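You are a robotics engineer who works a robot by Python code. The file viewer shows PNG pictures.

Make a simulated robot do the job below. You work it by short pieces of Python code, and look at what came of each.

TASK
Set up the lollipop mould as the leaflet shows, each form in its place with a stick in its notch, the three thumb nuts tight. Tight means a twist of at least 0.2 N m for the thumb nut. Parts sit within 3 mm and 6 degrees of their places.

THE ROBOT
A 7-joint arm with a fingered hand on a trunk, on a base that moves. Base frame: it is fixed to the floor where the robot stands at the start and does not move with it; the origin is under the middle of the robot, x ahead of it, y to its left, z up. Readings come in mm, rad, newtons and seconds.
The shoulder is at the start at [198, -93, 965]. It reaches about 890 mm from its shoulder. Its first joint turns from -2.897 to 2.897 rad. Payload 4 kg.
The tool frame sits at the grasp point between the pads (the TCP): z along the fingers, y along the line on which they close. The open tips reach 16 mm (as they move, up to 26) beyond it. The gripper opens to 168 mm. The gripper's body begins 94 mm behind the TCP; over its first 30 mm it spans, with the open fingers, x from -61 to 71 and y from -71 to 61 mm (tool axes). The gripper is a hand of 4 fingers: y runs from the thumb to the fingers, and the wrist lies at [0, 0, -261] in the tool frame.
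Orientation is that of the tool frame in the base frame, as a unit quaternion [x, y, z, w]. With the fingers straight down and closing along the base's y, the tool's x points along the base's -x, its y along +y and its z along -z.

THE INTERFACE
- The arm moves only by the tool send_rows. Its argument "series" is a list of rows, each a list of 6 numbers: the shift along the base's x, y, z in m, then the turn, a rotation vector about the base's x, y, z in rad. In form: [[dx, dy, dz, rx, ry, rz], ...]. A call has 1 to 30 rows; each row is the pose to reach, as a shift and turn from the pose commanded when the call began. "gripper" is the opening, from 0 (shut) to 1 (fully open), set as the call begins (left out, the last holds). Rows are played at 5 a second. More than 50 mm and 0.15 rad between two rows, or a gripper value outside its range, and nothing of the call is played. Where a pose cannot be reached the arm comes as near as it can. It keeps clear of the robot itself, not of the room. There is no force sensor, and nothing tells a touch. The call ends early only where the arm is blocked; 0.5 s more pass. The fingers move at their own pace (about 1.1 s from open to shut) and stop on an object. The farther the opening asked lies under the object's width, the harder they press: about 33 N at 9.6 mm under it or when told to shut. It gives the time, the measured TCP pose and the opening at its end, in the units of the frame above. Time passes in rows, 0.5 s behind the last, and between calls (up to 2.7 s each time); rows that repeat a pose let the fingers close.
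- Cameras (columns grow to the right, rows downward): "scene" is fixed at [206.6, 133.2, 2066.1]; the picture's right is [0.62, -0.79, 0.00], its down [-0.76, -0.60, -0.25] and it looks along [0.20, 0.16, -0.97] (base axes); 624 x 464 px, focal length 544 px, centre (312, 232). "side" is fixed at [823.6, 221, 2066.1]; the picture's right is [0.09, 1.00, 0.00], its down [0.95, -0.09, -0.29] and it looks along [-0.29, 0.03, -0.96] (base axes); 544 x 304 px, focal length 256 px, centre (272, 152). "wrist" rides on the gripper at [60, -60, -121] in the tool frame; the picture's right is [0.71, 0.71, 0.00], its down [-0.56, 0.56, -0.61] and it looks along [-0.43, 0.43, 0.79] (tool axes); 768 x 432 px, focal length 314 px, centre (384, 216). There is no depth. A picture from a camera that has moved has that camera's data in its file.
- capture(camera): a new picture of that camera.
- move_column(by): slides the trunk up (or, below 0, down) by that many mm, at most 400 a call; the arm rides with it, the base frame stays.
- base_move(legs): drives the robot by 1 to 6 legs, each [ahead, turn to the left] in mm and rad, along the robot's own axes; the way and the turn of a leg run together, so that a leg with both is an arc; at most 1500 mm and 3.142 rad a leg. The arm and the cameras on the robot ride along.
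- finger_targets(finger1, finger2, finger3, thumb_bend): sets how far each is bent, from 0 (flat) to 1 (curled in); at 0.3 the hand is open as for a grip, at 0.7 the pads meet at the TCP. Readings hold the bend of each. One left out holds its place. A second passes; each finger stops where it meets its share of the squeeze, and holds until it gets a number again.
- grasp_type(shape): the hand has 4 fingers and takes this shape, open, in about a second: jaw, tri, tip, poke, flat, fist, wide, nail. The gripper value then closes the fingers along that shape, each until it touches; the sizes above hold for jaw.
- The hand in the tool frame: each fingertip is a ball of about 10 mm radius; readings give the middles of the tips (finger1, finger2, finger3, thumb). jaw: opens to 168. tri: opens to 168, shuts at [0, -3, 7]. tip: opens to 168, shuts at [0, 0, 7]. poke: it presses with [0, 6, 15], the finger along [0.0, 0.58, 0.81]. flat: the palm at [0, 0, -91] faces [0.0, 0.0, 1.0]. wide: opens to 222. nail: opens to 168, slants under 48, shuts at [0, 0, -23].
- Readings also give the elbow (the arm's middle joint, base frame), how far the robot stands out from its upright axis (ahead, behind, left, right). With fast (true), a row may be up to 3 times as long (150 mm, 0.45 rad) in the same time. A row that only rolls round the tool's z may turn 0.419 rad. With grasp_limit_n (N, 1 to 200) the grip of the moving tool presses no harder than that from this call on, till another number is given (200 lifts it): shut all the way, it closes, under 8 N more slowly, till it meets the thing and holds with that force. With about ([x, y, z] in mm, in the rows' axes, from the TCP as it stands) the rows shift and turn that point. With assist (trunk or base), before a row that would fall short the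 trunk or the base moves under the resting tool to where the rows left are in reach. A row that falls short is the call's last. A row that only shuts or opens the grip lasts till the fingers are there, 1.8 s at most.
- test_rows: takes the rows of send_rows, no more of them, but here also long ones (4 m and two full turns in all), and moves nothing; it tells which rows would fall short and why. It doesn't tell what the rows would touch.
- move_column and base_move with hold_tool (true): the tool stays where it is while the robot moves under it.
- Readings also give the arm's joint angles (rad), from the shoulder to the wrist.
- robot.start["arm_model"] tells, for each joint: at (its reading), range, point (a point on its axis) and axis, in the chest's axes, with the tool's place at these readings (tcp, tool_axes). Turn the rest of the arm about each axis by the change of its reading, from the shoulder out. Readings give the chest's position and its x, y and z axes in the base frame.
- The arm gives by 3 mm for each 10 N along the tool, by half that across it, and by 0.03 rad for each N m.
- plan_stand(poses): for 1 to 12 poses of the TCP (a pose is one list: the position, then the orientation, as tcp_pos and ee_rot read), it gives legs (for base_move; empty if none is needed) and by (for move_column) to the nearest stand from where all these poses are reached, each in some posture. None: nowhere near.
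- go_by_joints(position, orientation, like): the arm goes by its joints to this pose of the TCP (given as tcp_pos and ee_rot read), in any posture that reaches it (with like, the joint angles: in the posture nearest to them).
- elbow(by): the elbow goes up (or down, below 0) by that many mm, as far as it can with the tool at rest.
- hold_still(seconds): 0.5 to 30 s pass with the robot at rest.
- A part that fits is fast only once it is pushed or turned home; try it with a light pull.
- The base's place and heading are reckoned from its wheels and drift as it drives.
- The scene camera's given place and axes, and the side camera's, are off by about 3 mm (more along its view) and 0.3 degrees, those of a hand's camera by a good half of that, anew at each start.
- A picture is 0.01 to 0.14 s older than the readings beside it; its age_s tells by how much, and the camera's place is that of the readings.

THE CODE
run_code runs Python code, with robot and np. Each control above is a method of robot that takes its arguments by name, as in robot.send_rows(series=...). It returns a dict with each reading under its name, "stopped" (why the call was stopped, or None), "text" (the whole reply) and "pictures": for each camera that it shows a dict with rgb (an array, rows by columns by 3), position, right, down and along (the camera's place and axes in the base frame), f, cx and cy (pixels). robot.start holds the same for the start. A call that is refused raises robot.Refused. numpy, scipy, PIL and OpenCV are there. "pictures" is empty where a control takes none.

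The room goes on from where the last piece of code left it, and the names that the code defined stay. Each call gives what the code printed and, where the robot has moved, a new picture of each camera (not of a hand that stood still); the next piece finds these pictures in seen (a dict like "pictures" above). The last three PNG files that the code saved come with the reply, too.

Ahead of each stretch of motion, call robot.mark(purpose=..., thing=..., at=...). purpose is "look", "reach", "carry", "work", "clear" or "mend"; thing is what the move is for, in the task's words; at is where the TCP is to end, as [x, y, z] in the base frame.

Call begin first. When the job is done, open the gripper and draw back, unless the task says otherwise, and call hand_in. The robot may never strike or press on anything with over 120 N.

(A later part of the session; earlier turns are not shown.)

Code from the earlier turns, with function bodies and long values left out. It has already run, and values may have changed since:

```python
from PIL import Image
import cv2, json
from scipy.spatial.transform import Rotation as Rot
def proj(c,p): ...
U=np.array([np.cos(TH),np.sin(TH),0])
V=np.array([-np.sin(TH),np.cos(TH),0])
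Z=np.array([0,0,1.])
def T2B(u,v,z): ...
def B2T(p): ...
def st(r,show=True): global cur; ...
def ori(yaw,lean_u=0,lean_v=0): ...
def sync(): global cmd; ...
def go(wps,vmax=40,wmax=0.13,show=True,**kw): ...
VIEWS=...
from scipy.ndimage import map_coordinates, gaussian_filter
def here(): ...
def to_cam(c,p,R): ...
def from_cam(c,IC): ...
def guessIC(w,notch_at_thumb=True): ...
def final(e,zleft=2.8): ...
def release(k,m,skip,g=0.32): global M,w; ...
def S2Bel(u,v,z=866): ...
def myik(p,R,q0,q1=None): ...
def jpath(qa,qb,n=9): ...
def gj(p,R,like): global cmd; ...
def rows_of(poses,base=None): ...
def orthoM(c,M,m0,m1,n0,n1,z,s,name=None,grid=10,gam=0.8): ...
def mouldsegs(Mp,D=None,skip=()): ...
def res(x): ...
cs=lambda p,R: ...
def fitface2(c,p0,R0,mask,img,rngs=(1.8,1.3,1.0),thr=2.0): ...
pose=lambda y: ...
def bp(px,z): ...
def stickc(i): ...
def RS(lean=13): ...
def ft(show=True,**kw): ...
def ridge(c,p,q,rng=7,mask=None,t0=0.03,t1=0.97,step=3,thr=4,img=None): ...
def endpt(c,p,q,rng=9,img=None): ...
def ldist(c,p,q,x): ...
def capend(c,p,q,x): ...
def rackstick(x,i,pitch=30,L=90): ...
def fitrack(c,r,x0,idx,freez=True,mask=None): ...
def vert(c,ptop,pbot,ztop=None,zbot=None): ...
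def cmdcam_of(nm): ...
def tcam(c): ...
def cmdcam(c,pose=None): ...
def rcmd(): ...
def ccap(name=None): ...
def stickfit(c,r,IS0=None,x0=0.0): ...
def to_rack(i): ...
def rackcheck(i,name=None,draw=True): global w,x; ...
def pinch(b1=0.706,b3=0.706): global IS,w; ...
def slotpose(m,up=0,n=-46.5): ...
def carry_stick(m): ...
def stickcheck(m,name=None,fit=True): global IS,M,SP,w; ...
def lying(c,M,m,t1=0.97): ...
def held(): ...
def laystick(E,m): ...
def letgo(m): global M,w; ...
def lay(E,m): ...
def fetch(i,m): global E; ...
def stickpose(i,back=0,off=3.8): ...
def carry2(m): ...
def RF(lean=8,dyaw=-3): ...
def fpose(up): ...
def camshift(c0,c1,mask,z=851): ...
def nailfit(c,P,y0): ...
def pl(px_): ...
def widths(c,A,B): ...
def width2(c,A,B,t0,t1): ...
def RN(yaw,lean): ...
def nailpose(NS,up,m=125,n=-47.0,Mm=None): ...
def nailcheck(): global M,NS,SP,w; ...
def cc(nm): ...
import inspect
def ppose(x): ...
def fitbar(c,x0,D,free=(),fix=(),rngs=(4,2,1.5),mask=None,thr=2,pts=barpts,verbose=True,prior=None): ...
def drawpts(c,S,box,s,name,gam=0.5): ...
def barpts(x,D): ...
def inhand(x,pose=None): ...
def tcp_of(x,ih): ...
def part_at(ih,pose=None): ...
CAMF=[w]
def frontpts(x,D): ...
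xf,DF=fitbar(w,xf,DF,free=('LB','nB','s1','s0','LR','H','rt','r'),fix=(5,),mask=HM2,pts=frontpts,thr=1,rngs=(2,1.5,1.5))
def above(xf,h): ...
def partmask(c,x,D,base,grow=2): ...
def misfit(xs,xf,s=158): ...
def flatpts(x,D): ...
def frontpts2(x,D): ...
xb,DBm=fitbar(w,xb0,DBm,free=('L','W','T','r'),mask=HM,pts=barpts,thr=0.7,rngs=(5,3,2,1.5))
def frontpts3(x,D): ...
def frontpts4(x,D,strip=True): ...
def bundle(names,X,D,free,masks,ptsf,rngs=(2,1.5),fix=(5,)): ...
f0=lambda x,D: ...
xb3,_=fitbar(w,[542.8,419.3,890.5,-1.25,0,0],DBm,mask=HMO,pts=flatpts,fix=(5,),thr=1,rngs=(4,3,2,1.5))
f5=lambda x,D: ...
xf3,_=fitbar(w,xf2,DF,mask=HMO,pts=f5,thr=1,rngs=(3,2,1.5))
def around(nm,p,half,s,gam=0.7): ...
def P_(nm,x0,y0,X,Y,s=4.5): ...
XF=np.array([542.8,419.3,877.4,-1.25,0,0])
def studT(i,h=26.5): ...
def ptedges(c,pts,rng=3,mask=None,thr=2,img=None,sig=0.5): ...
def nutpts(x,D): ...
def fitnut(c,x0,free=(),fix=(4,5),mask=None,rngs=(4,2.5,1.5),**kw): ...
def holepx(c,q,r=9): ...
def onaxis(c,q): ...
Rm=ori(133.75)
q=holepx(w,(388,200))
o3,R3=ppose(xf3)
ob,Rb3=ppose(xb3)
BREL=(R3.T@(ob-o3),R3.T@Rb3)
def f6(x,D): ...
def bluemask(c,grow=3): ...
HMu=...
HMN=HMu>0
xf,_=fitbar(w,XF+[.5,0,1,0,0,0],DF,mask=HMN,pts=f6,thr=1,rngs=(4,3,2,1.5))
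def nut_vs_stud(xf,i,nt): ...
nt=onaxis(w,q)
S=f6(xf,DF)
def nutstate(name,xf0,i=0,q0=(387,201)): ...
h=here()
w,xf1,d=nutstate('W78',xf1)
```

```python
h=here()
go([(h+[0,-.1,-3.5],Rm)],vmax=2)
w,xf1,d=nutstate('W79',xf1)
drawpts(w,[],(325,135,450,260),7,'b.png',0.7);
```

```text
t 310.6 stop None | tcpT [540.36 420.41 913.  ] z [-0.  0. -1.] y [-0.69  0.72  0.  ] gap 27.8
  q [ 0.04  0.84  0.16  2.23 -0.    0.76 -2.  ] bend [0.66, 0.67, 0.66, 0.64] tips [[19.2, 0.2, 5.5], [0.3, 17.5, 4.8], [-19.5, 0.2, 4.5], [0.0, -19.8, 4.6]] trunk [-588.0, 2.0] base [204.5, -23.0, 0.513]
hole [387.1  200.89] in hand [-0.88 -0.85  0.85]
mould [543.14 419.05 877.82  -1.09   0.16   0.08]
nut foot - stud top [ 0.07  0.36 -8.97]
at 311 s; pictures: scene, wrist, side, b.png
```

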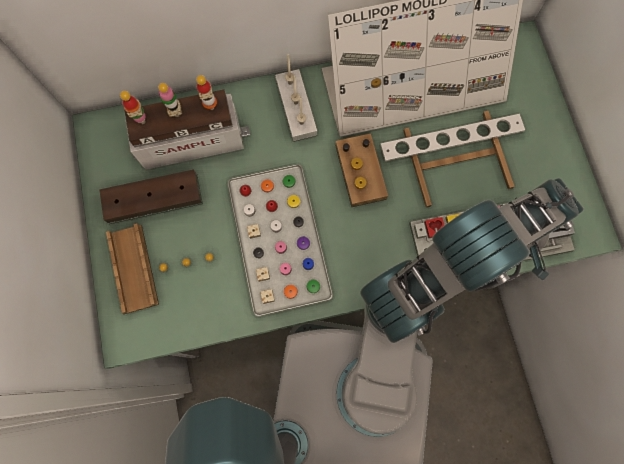

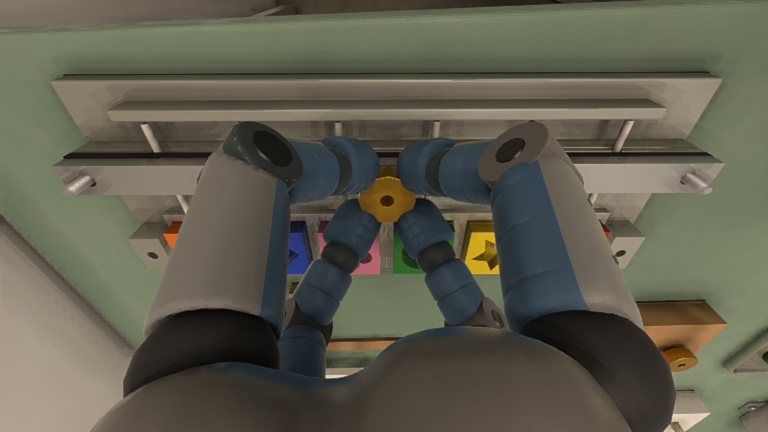

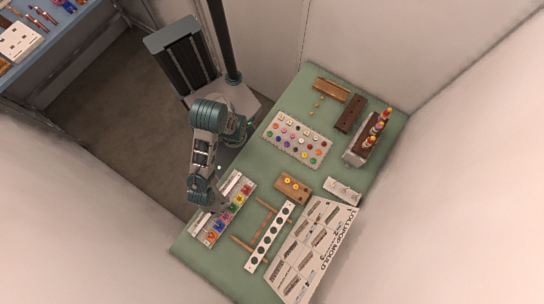

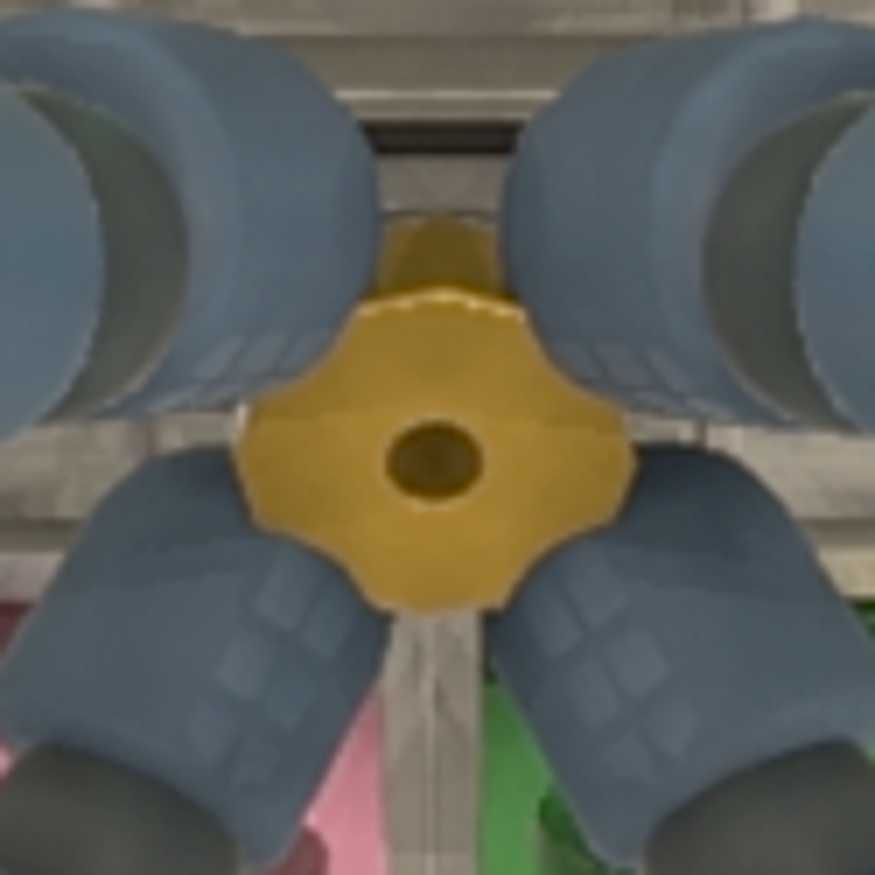

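```python
YAW=133.75
def rollposes(y0,y1,dz=0,wmax=0.40,ease=(0.14,0.28),dxy=(0,0)):
    tot=abs(np.radians(y1-y0));e=list(ease)
    while e and 2*sum(e)>tot: e=e[:-1]
    mid=tot-2*sum(e);n=int(np.ceil(mid/wmax-1e-9));stp=e+([mid/n]*n if n else [])+e[::-1]
    a=np.cumsum(stp)/tot;p=cmd[0]
    return [(p+T2B(dxy[0],dxy[1],dz)*t,ori(y0+(y1-y0)*t)) for t in a]
def roll(y1,dz=0,dxy=(0,0),wmax=0.40,show=True,**kw):
    global YAW,cmd
    ps=rollposes(YAW,y1,dz,wmax,dxy=dxy);tot=np.radians(y1-YAW)
    ang=[]
    prev=cmd[1];acc=0
    for p,R in ps:
        acc+=Rot.from_matrix(R@prev.T).as_rotvec()[2];prev=R;ang.append(acc)
    rows=[[float(x) for x in np.r_[(p-cmd[0])/1000,0,0,a]] for (p,R),a in zip(ps,ang)]
    if abs(dz)>1e-6 or any(dxy): kw['fast']=True
    r=robot.send_rows(series=rows,**kw);st(r,show)
    if r['stopped']: print(r['text']);sync();Rr=cmd[1];YAW=np.degrees(np.arctan2(V@Rr[:,1],U@Rr[:,1]))
    else: cmd=(ps[-1][0].copy(),ps[-1][1].copy());YAW=y1
    return r
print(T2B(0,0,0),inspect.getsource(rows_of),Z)
ps=rollposes(YAW,YAW-280);print(len(ps))
prev=cmd[1];acc=0;rows=[]
for p,R in ps:
    acc+=Rot.from_matrix(R@prev.T).as_rotvec()[2];prev=R;rows.append([0,0,0,0,0,float(acc)])
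print(np.round(rows,2)[:,5]);print(robot.test_rows(series=rows)['text'])
```

```text
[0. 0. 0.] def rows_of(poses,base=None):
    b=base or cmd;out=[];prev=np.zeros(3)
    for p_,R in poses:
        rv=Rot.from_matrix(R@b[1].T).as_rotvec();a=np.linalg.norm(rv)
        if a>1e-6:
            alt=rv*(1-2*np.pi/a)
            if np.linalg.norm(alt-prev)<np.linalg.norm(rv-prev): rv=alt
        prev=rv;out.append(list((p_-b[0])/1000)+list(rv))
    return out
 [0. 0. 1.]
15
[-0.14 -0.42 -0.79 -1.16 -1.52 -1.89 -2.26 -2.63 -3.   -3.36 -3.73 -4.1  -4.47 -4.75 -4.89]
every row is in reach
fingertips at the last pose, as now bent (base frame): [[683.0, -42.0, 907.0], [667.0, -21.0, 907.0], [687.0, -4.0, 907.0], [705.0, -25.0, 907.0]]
at 311 s; pictures: scene, wrist, side
```

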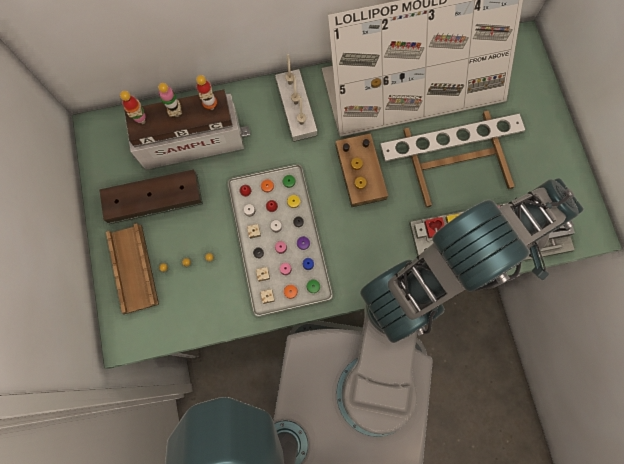

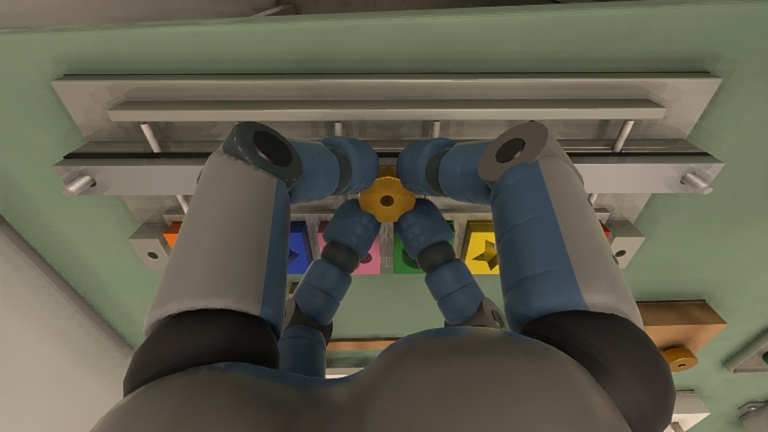

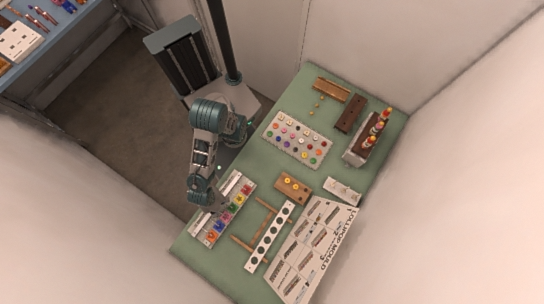

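```python
def roll(y1,dz=0,dxy=(0,0),wmax=0.40,show=True,**kw):
    global YAW,cmd
    ps=rollposes(YAW,y1,dz,wmax,dxy=dxy);ang=[];prev=cmd[1];acc=0
    for p,R in ps:
        acc+=Rot.from_matrix(R@prev.T).as_rotvec()[2];prev=R;ang.append(acc)
    rows=[[float(x) for x in np.r_[(p-cmd[0])/1000,0,0,a]] for (p,R),a in zip(ps,ang)]
    try: r=robot.send_rows(series=rows,**kw)
    except robot.Refused as e:
        print('refused',e);d=np.array(rows[-1][:3])
        for k,row in enumerate(rows): row[:3]=[float(x) for x in (d if k==len(rows)-1 else d*0.5)]
        r=robot.send_rows(series=rows,**kw)
    st(r,show)
    if r['stopped']: print(r['text']);sync();Rr=cmd[1];YAW=np.degrees(np.arctan2(V@Rr[:,1],U@Rr[:,1]))
    else: cmd=(ps[-1][0].copy(),ps[-1][1].copy());YAW=y1
    return r
robot.mark(purpose='work',thing='thumb nut',at=T2B(*(here()-[0,0,4])).tolist())
roll(YAW-180,dz=-1.4)
w=ccap('W80');q=holepx(w,(387,201));print(q,onaxis(w,q),here())
Image.fromarray(w['rgb']).resize((1536,864),Image.LANCZOS).save('a.png')
drawpts(w,[],(325,135,450,260),7,'b.png',0.7);
```

```text
t 313.1 stop None | tcpT [542.06 419.62 909.7 ] z [ 0.  0. -1.] y [ 0.69 -0.72  0.  ] gap 27.7
  q [-0.19  1.13  0.26  2.09  0.    0.79  1.07] bend [0.66, 0.67, 0.66, 0.64] tips [[19.2, 0.2, 5.5], [0.3, 17.5, 4.8], [-19.5, 0.2, 4.5], [0.0, -19.8, 4.6]] trunk [-588.0, 2.0] base [204.5, -23.0, 0.513]
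[387.22 200.61] [-0.83 -0.81  1.09] [541.95 419.4  910.6 ]
at 313 s; pictures: scene, wrist, side, a.png, b.png
```

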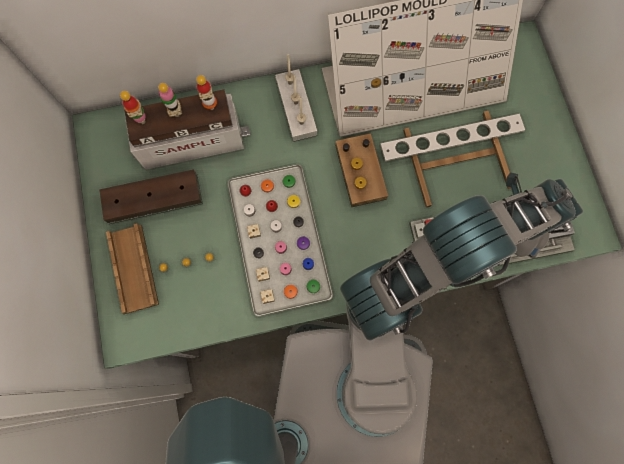

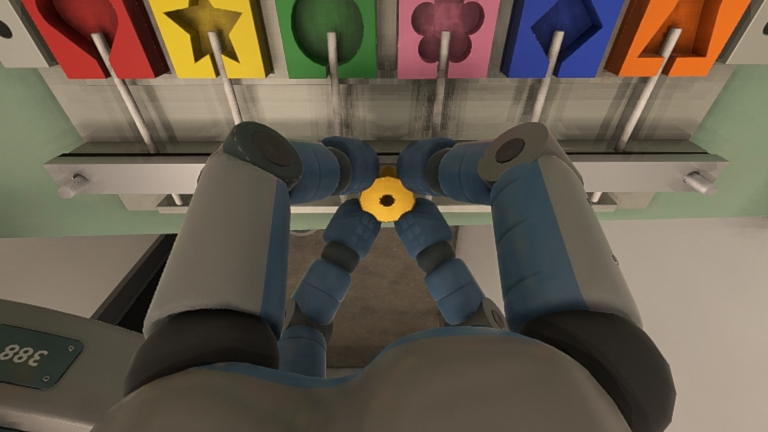

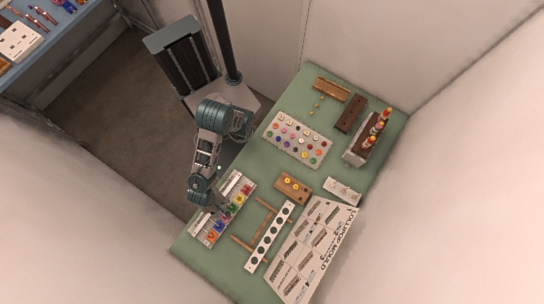

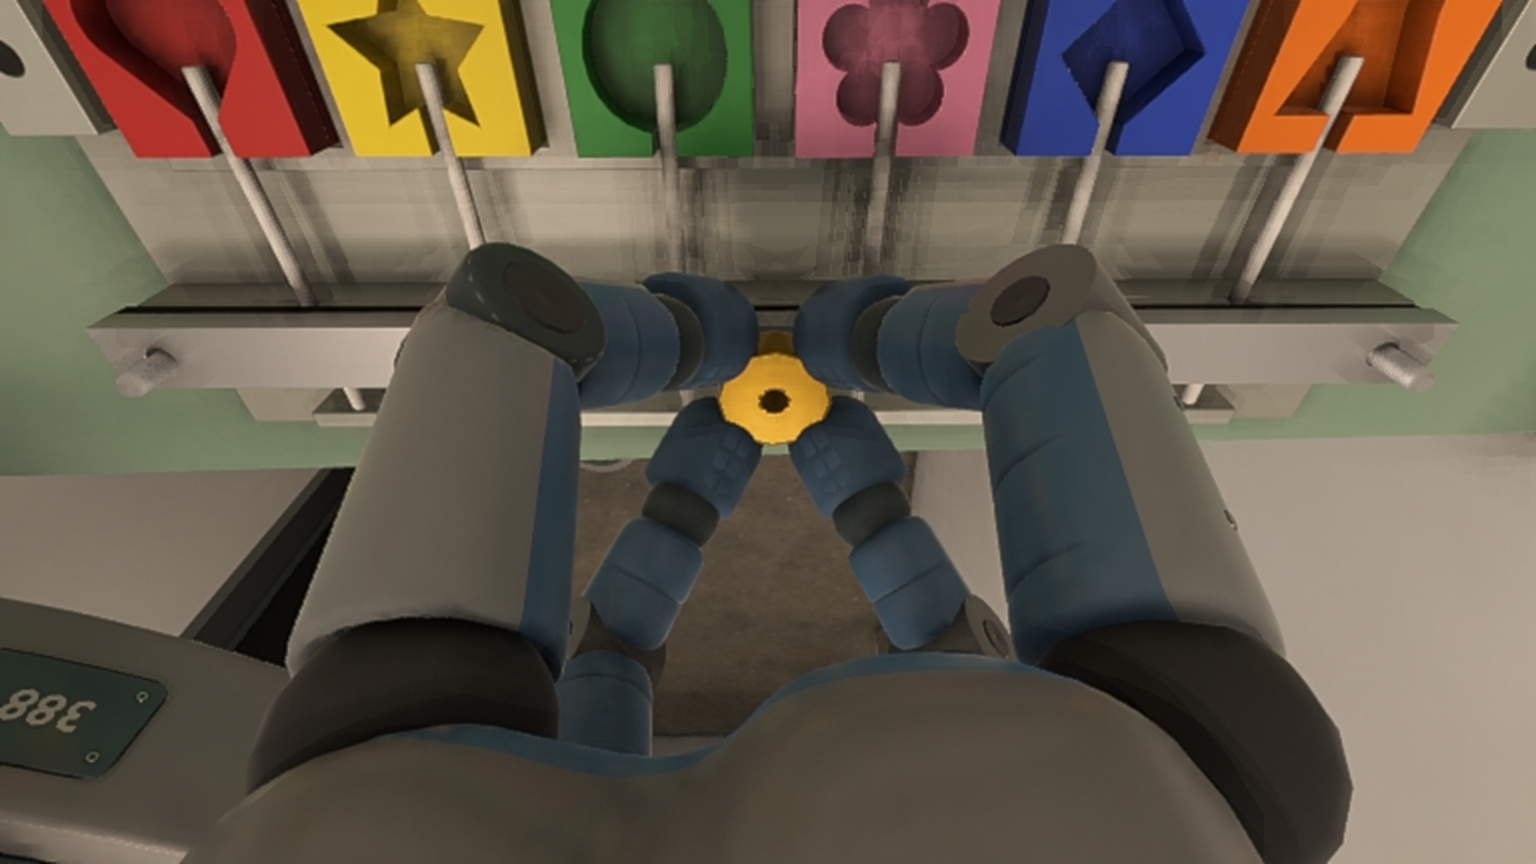

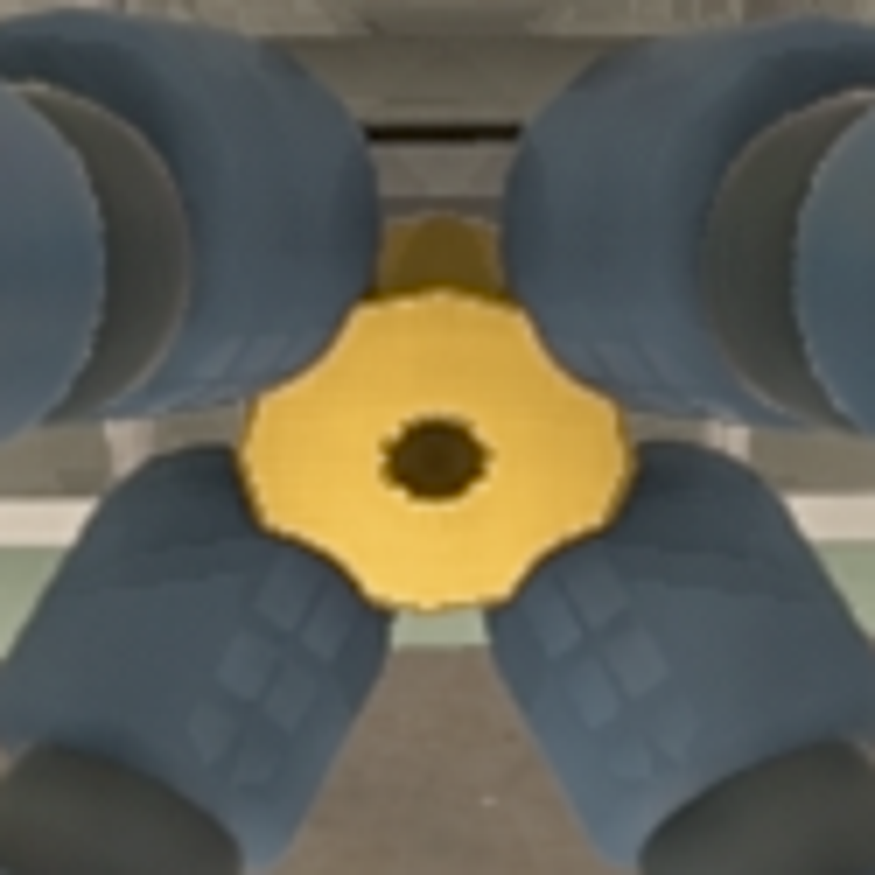

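```python
def barfit_any(c,x0,mask=None,rngs=(5,3,2,1.5),verbose=True,fix=(5,)):
    "bar on the mould, seen from either side"
    o,R=ppose(x0);flip=(R.T@(c['position']-o))[1]>0;x=np.array(x0,float)
    if flip: x[3]+=180;x[4]*=-1
    x,_=fitbar(c,x,DBm,mask=HMN if mask is None else mask,pts=lambda x,D:[s for s in flatpts(x,D) if s[4]!='bot'],thr=1,rngs=rngs,fix=fix,verbose=verbose)
    if flip: x[3]-=180;x[4]*=-1
    return x
for nm in['W76','W77','W78','W79','W80']:
    c=cc(nm);xb=barfit_any(c,[542.6,420,891.7,-1.2,0,0],verbose=False);q=holepx(c,(387,201));nt=onaxis(c,q);p,R=VIEWS[nm]['cmd'];o,Rb_=ppose(xb)
    print(nm,xb.round(2),'cmd z',B2T(p)[2].round(2),'nut top over bar',(Rb_.T@(p+R@nt-o)).round(2))
```

```text
W76 [542.49 420.99 891.44  -1.04   0.08   0.  ] cmd z 926.0 nut top over bar [ 1.01 -1.38 33.81]
W77 [542.2  420.18 891.86  -1.14   0.23   0.  ] cmd z 918.7 nut top over bar [ 1.13 -0.47 25.98]
W78 [543.38 420.03 892.09  -1.05  -0.08   0.  ] cmd z 915.5 nut top over bar [-0.23 -0.54 22.58]
W79 [542.74 419.92 891.22  -1.04   0.06   0.  ] cmd z 912.0 nut top over bar [ 0.47 -0.52 19.93]
W80 [541.54 420.39 890.83  -1.09  -0.11   0.  ] cmd z 910.6 nut top over bar [-0.77 -1.   18.68]
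at 313 s; pictures: none, as the robot has not moved
```

```python
roll(YAW-105,dz=-0.8)
w=ccap('W81');q=holepx(w,(387,201));print(q,onaxis(w,q),here(),YAW)
Image.fromarray(w['rgb']).resize((1536,864),Image.LANCZOS).save('a.png')
drawpts(w,[],(325,135,450,260),7,'b.png',0.7);
```

```text
t 315.0 stop None | tcpT [540.81 419.87 910.1 ] z [-0.  0. -1.] y [-0.88 -0.48  0.  ] gap 27.8
  q [-0.28  1.23  0.3   2.04 -0.    0.8   2.89] bend [0.66, 0.67, 0.66, 0.64] tips [[19.2, 0.2, 5.5], [0.3, 17.5, 4.8], [-19.5, 0.2, 4.5], [0.0, -19.8, 4.6]] trunk [-588.0, 2.0] base [204.5, -23.0, 0.513]
[387.12 200.91] [-0.87 -0.84  0.83] [541.95 419.4  909.8 ] -151.25
at 315 s; pictures: scene, wrist, side, a.png, b.png
```

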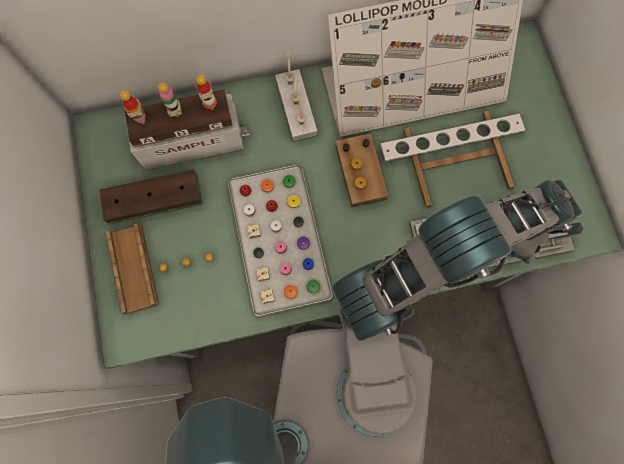

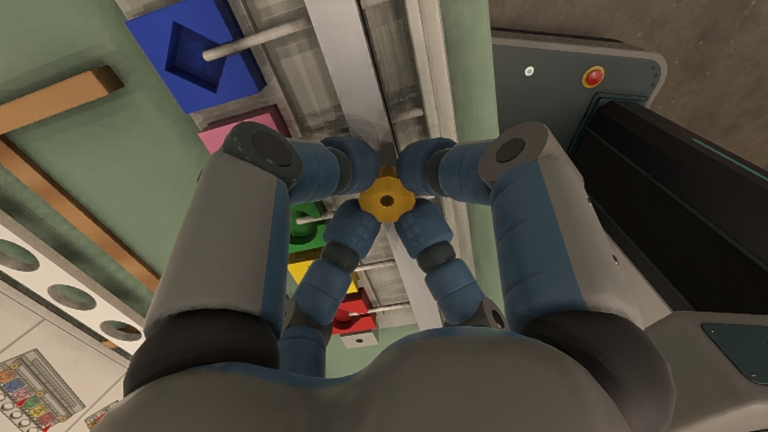

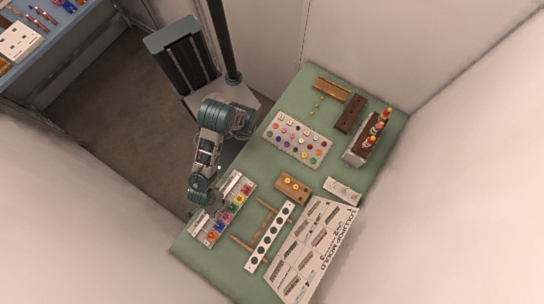

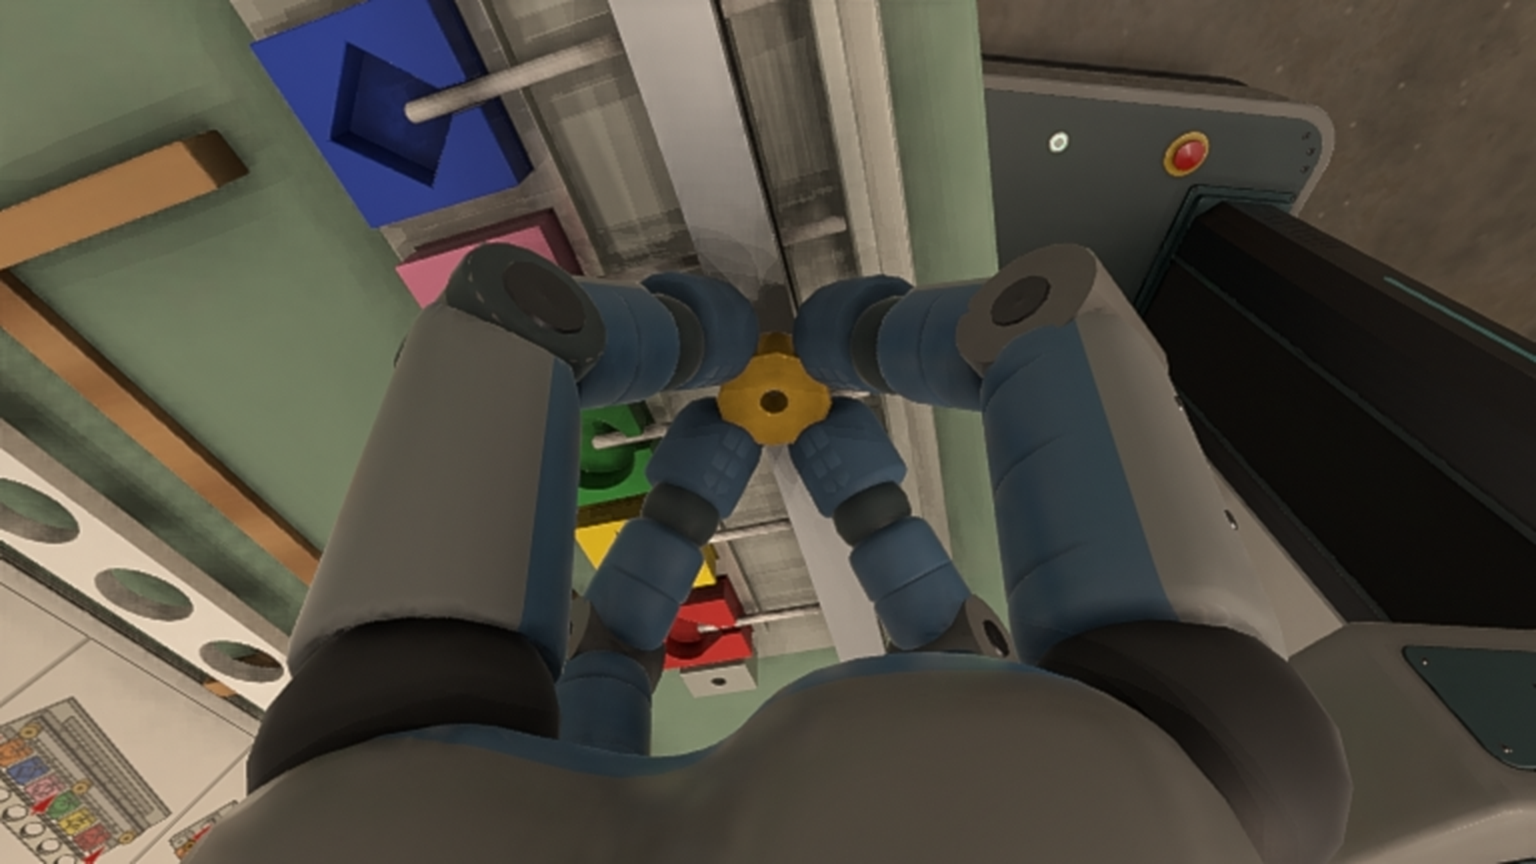

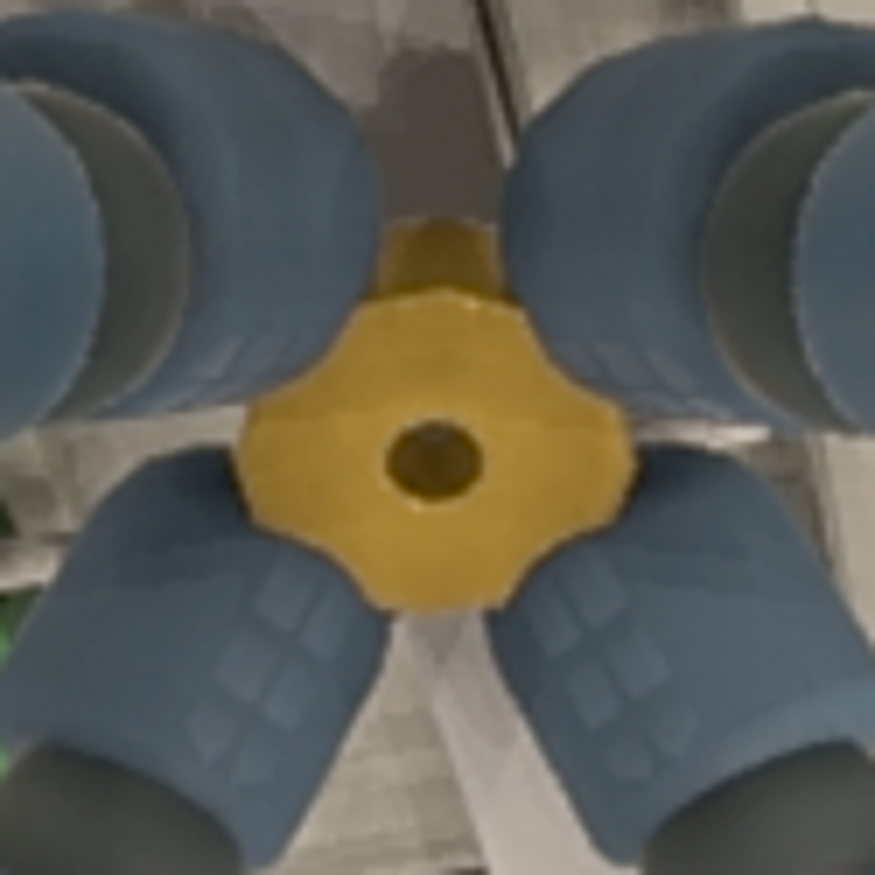

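```python
def roll(y1,dz=0,dxy=(0,0),wmax=0.40,show=True,lead=0,**kw):
    global YAW,cmd
    ps=rollposes(YAW,y1,dz,wmax,dxy=dxy);ang=[];prev=cmd[1];acc=0
    for p,R in ps:
        acc+=Rot.from_matrix(R@prev.T).as_rotvec()[2];prev=R;ang.append(acc)
    rows=[[0.]*6]*lead+[[float(x) for x in np.r_[(p-cmd[0])/1000,0,0,a]] for (p,R),a in zip(ps,ang)]
    r=robot.send_rows(series=rows,**kw)
    st(r,show)
    if r['stopped']: print(r['text']);sync();Rr=cmd[1];YAW=np.degrees(np.arctan2(V@Rr[:,1],U@Rr[:,1]))
    else: cmd=(ps[-1][0].copy(),ps[-1][1].copy());YAW=y1
    return r
roll(YAW+330,lead=1,gripper=0.23)
w=ccap('W82');q=holepx(w,(387,201));print(q,onaxis(w,q),here(),YAW)
Image.fromarray(w['rgb']).resize((1536,864),Image.LANCZOS).save('a.png')
drawpts(w,[],(325,135,450,260),7,'b.png',0.7);
```

```text
t 319.6 stop None | tcpT [541.06 419.57 909.9 ] z [ 0. -0. -1.] y [-1.    0.02 -0.  ] gap 37.8
  q [ 0.14  0.69  0.13  2.28  0.01  0.73 -2.75] bend [0.61, 0.61, 0.61, 0.61] tips [[28.2, -0.1, 6.8], [0.0, 28.8, 6.6], [-28.7, 0.1, 7.3], [-1.1, -29.1, 7.4]] trunk [-588.0, 2.0] base [204.5, -23.0, 0.513]
[387.04 202.44] [-0.9  -0.88 -0.42] [541.95 419.4  909.8 ] 178.75
at 320 s; pictures: scene, wrist, side, a.png, b.png
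```

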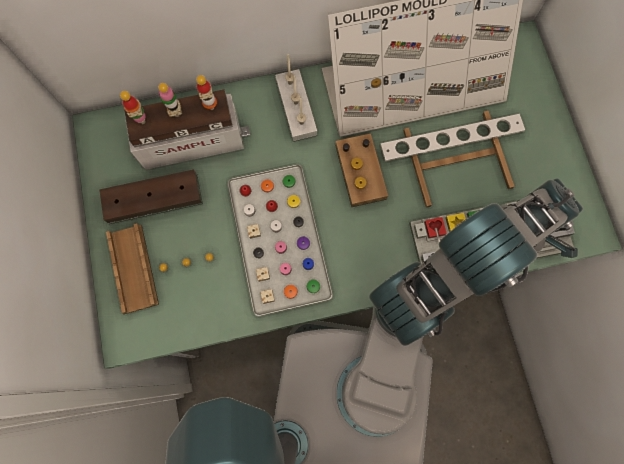

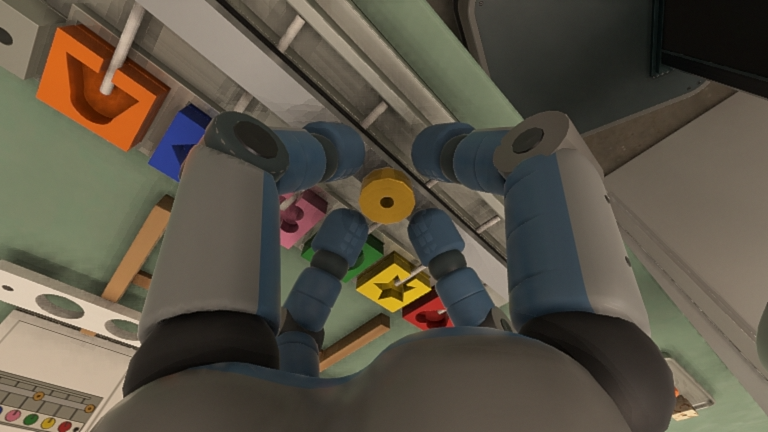

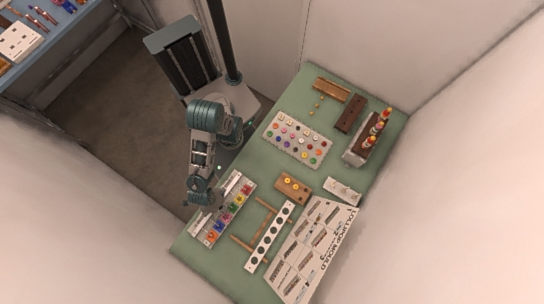

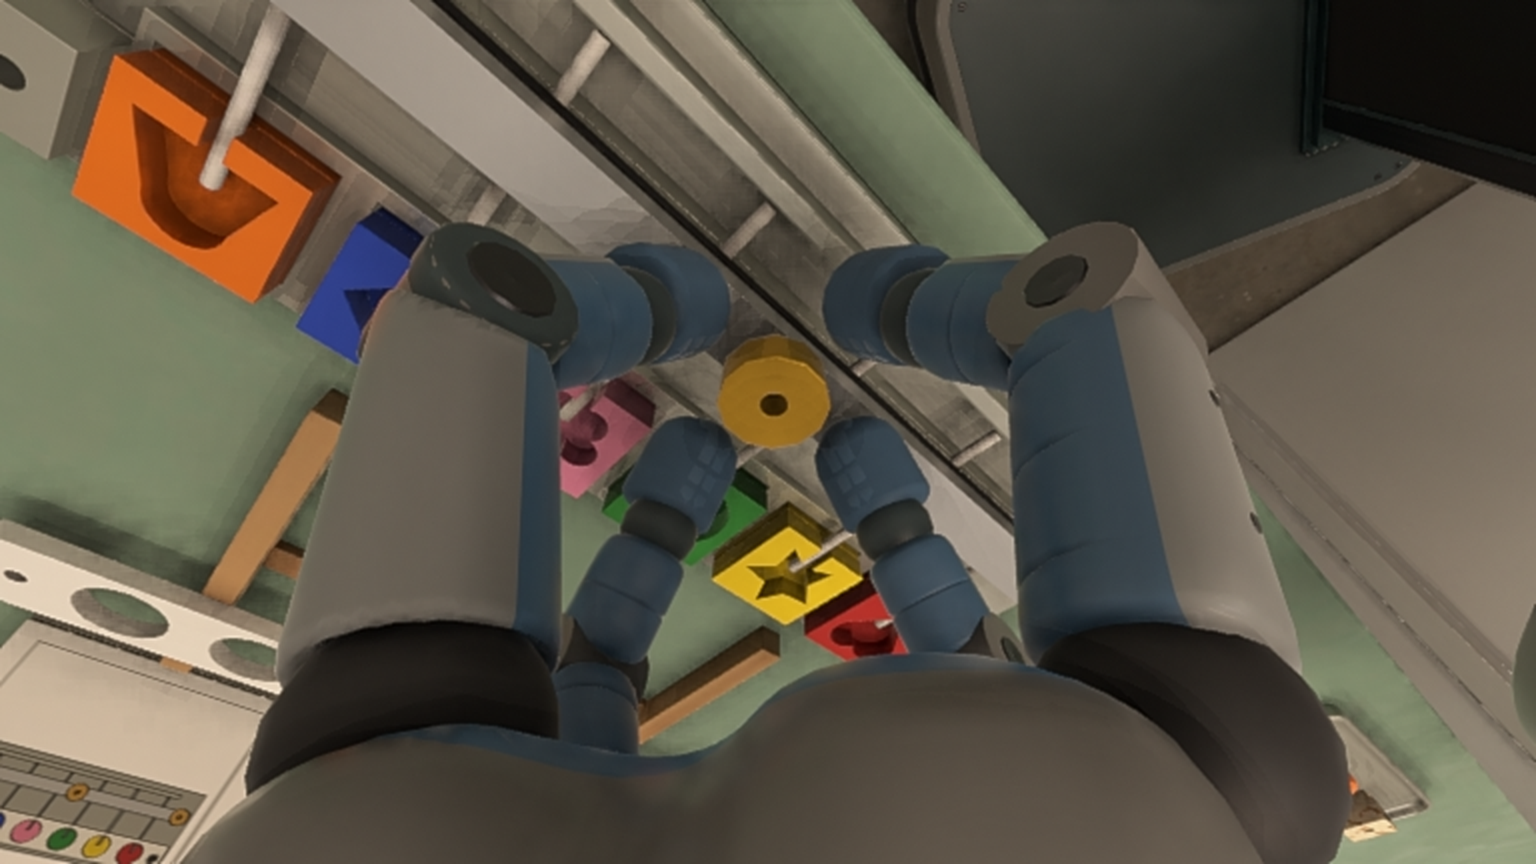

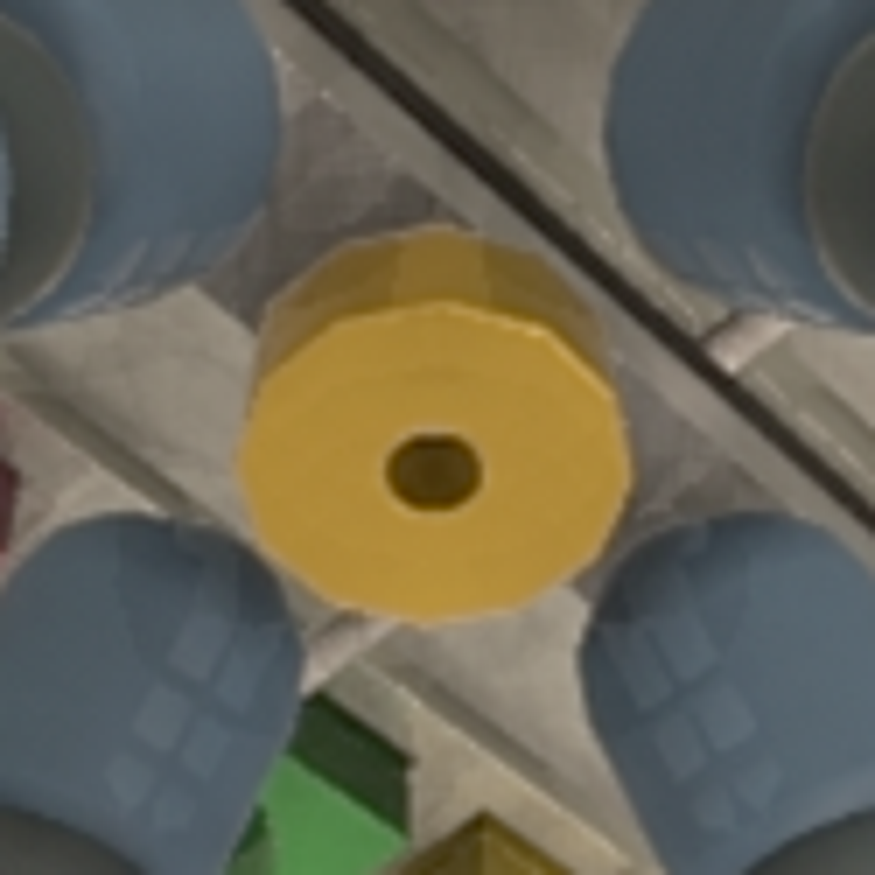

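```python
def nutang(c,show=None):
    "turn of the nut's corners against the hand, degrees (mod 30), from the free parts of its rim"
    t=tcam(c);q=holepx(c,(387,201));P=onaxis(c,q)
    th=np.radians(np.arange(0,360,1.0));rr=np.arange(10.5,15.5,0.05)
    pts=P+np.stack([np.outer(np.cos(th),rr),np.outer(np.sin(th),rr),np.zeros((len(th),len(rr)))],-1);px=proj(t,pts)-.5
    im=np.stack([map_coordinates(c['rgb'][...,k].astype(float),[px[...,1],px[...,0]],order=3) for k in range(3)],-1)
    return q,P,im
def nutview(c,s=16,half=20):
    t=tcam(c);q=holepx(c,(387,201));P=onaxis(c,q);a=(np.arange(2*half*s)+.5)/s-half;aa,bb=np.meshgrid(a,a)
    e1=np.array([1,1,0])/2**.5;e2=np.array([-1,1,0])/2**.5
    px=(proj(t,P+aa[...,None]*e1+bb[...,None]*e2)-.5).astype(np.float32)
    im=cv2.remap(c['rgb'],px[...,0],px[...,1],cv2.INTER_CUBIC);im=(255*(im/255.)**0.7).astype(np.uint8)
    for k in range(12):
        d=np.array([np.cos(np.radians(30*k)),np.sin(np.radians(30*k))]);p0=(half+d*14.2)*s;p1=(half+d*17)*s
        cv2.line(im,tuple(int(v) for v in p0),tuple(int(v) for v in p1),(255,0,255),1,cv2.LINE_AA)
    cv2.putText(im,'z %.2f'%P[2],(5,20),0,0.7,(0,255,255),2)
    return im
roll(YAW-165,dz=-0.6,lead=2,gripper=0.135)
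w1=ccap('W83')
Image.fromarray(np.hstack([nutview(cc('W81')),nutview(cc('W82')),nutview(w1)])).save('b.png')
```

```text
t 322.8 stop None | tcpT [542.31 420.73 909.7 ] z [ 0.  0. -1.] y [0.97 0.23 0.  ] gap 24.8
  q [-0.13  1.06  0.24  2.13 -0.    0.77  0.04] bend [0.65, 0.65, 0.65, 0.64] tips [[20.8, -0.3, 6.1], [0.0, 20.0, 4.6], [-20.4, -0.2, 6.1], [-0.3, -20.3, 6.6]] trunk [-588.0, 2.0] base [204.5, -23.0, 0.513]
at 323 s; pictures: scene, wrist, side, b.png
```

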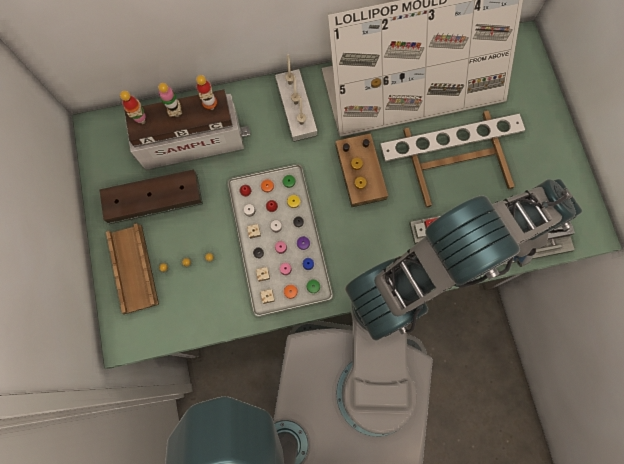

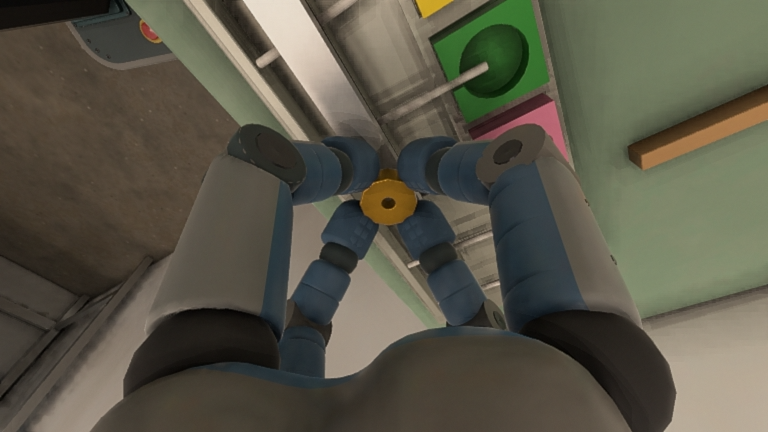

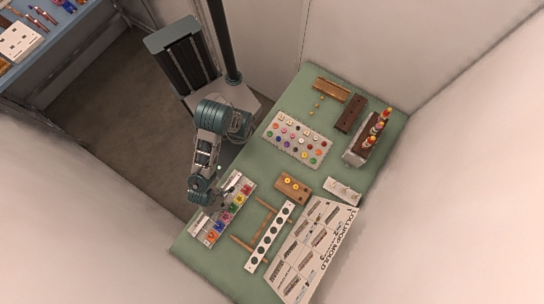

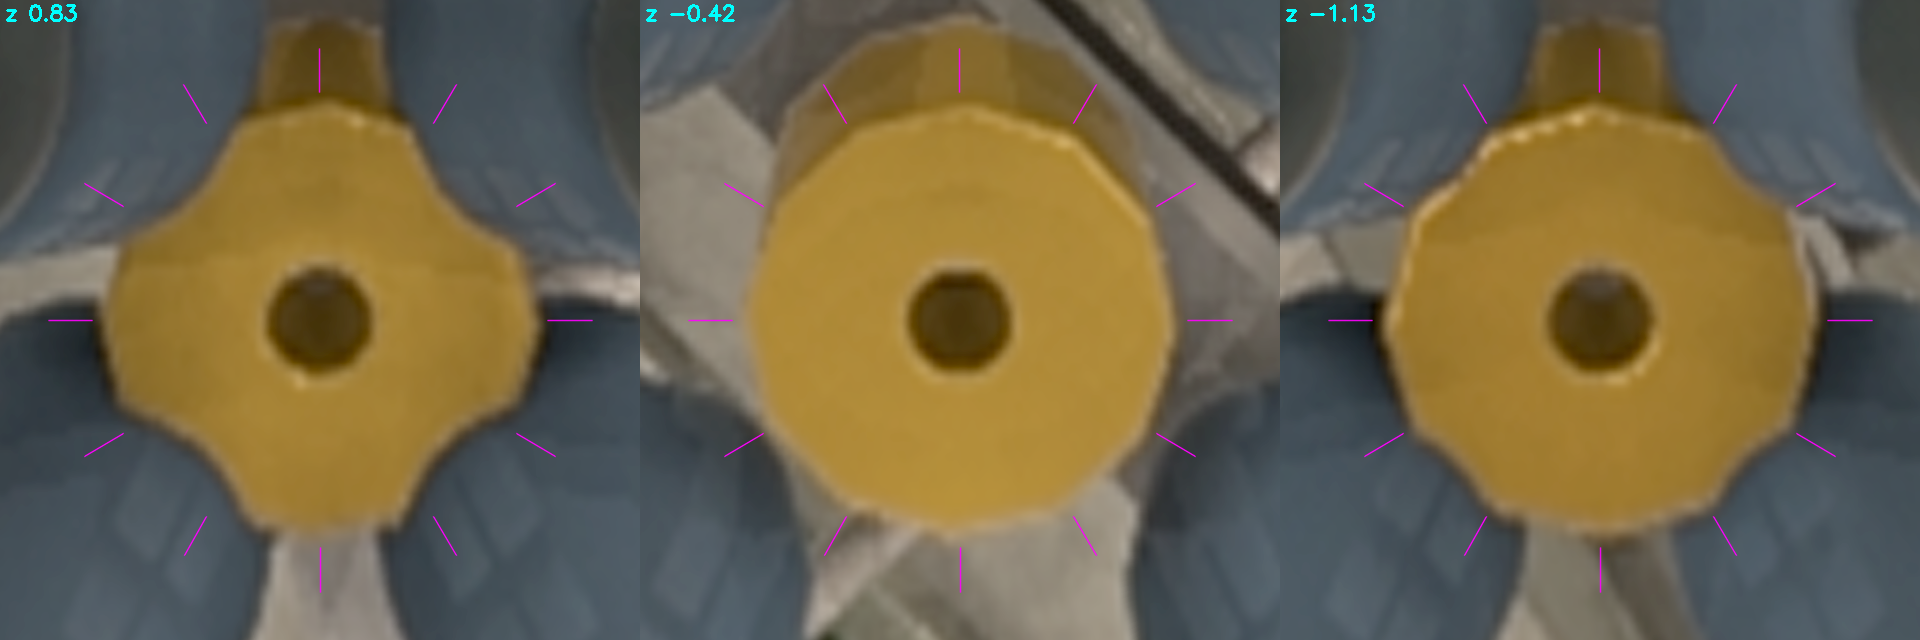

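```python
roll(YAW-165,dz=-0.4)
w2=ccap('W84')
Image.fromarray(np.hstack([nutview(w1),nutview(w2)])).save('b.png');print(here())
```

```text
t 325.1 stop None | tcpT [541.43 418.18 907.7 ] z [ 0.  0. -1.] y [-0.88 -0.48 -0.  ] gap 25.1
  q [-0.28  1.23  0.3   2.04 -0.    0.8   2.89] bend [0.66, 0.66, 0.65, 0.64] tips [[19.3, -0.3, 6.3], [0.0, 20.0, 4.6], [-20.4, -0.2, 6.1], [-0.3, -20.3, 6.6]] trunk [-588.0, 2.0] base [204.5, -23.0, 0.513]
[541.95 419.4  908.8 ]
at 325 s; pictures: scene, wrist, side, b.png
```

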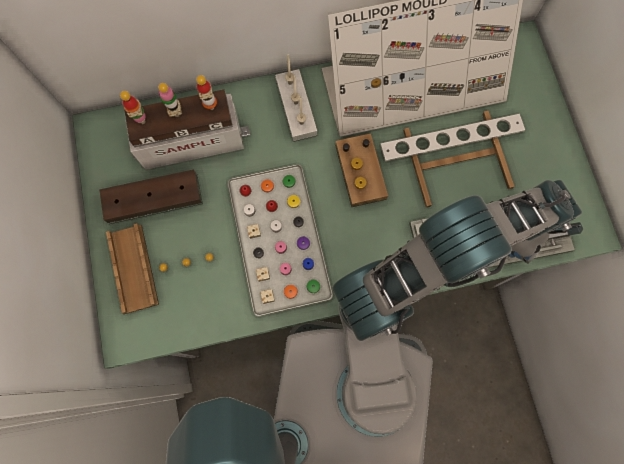

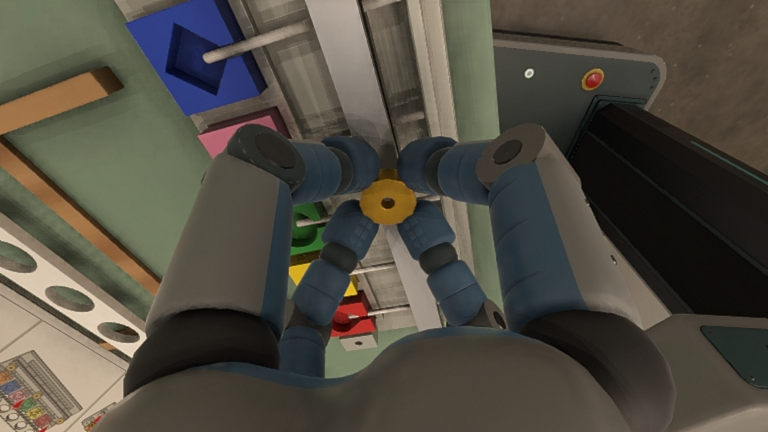

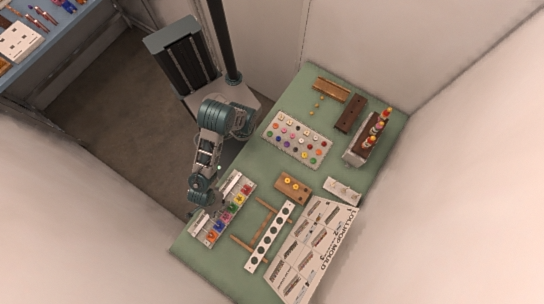

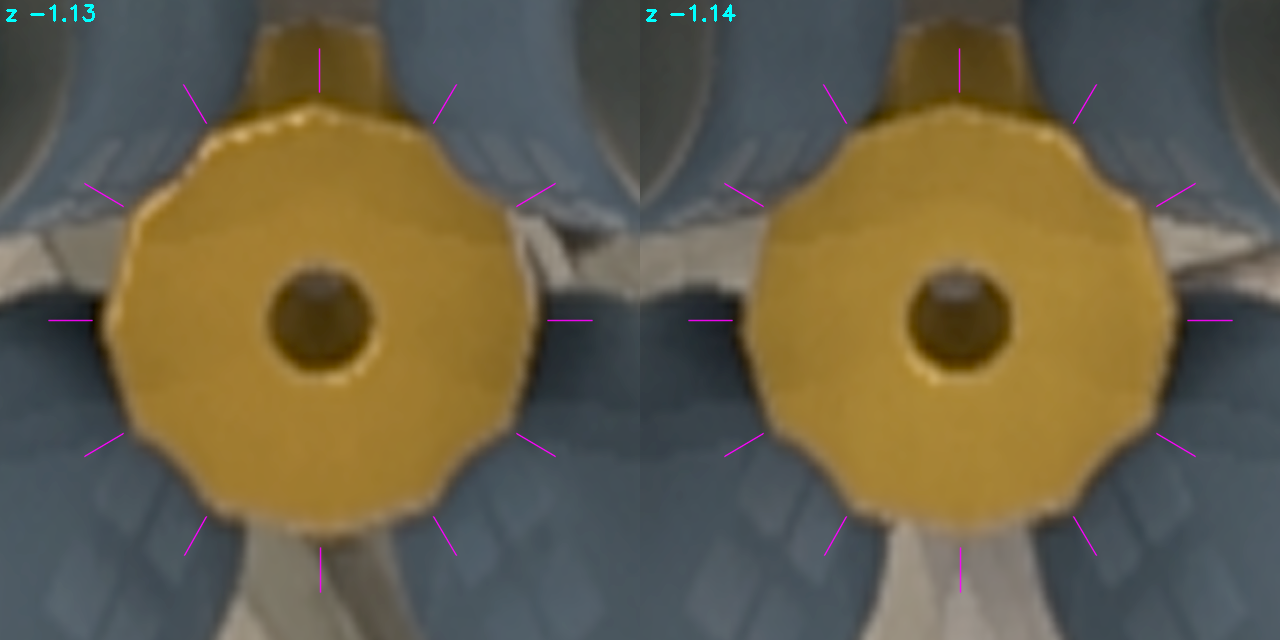

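```python
roll(YAW+330,lead=1,gripper=0.23,show=False)
w1=ccap('W85')
roll(YAW-330,dz=-0.7,lead=2,gripper=0.135)
w2=ccap('W86')
Image.fromarray(np.hstack([nutview(cc('W84')),nutview(w1),nutview(w2)])).save('b.png');print(here())
```

```text
t 334.4 stop None | tcpT [540.96 420.78 906.  ] z [ 0.  0. -1.] y [-0.88 -0.48 -0.  ] gap 26.8
  q [-0.28  1.24  0.31  2.04  0.    0.79  2.89] bend [0.66, 0.66, 0.66, 0.64] tips [[20.3, 0.0, 5.3], [0.1, 18.8, 4.9], [-18.7, 0.3, 4.6], [-0.2, -20.2, 5.4]] trunk [-588.0, 2.0] base [204.5, -23.0, 0.513]
[541.95 419.4  908.1 ]
at 334 s; pictures: scene, wrist, side, b.png
```

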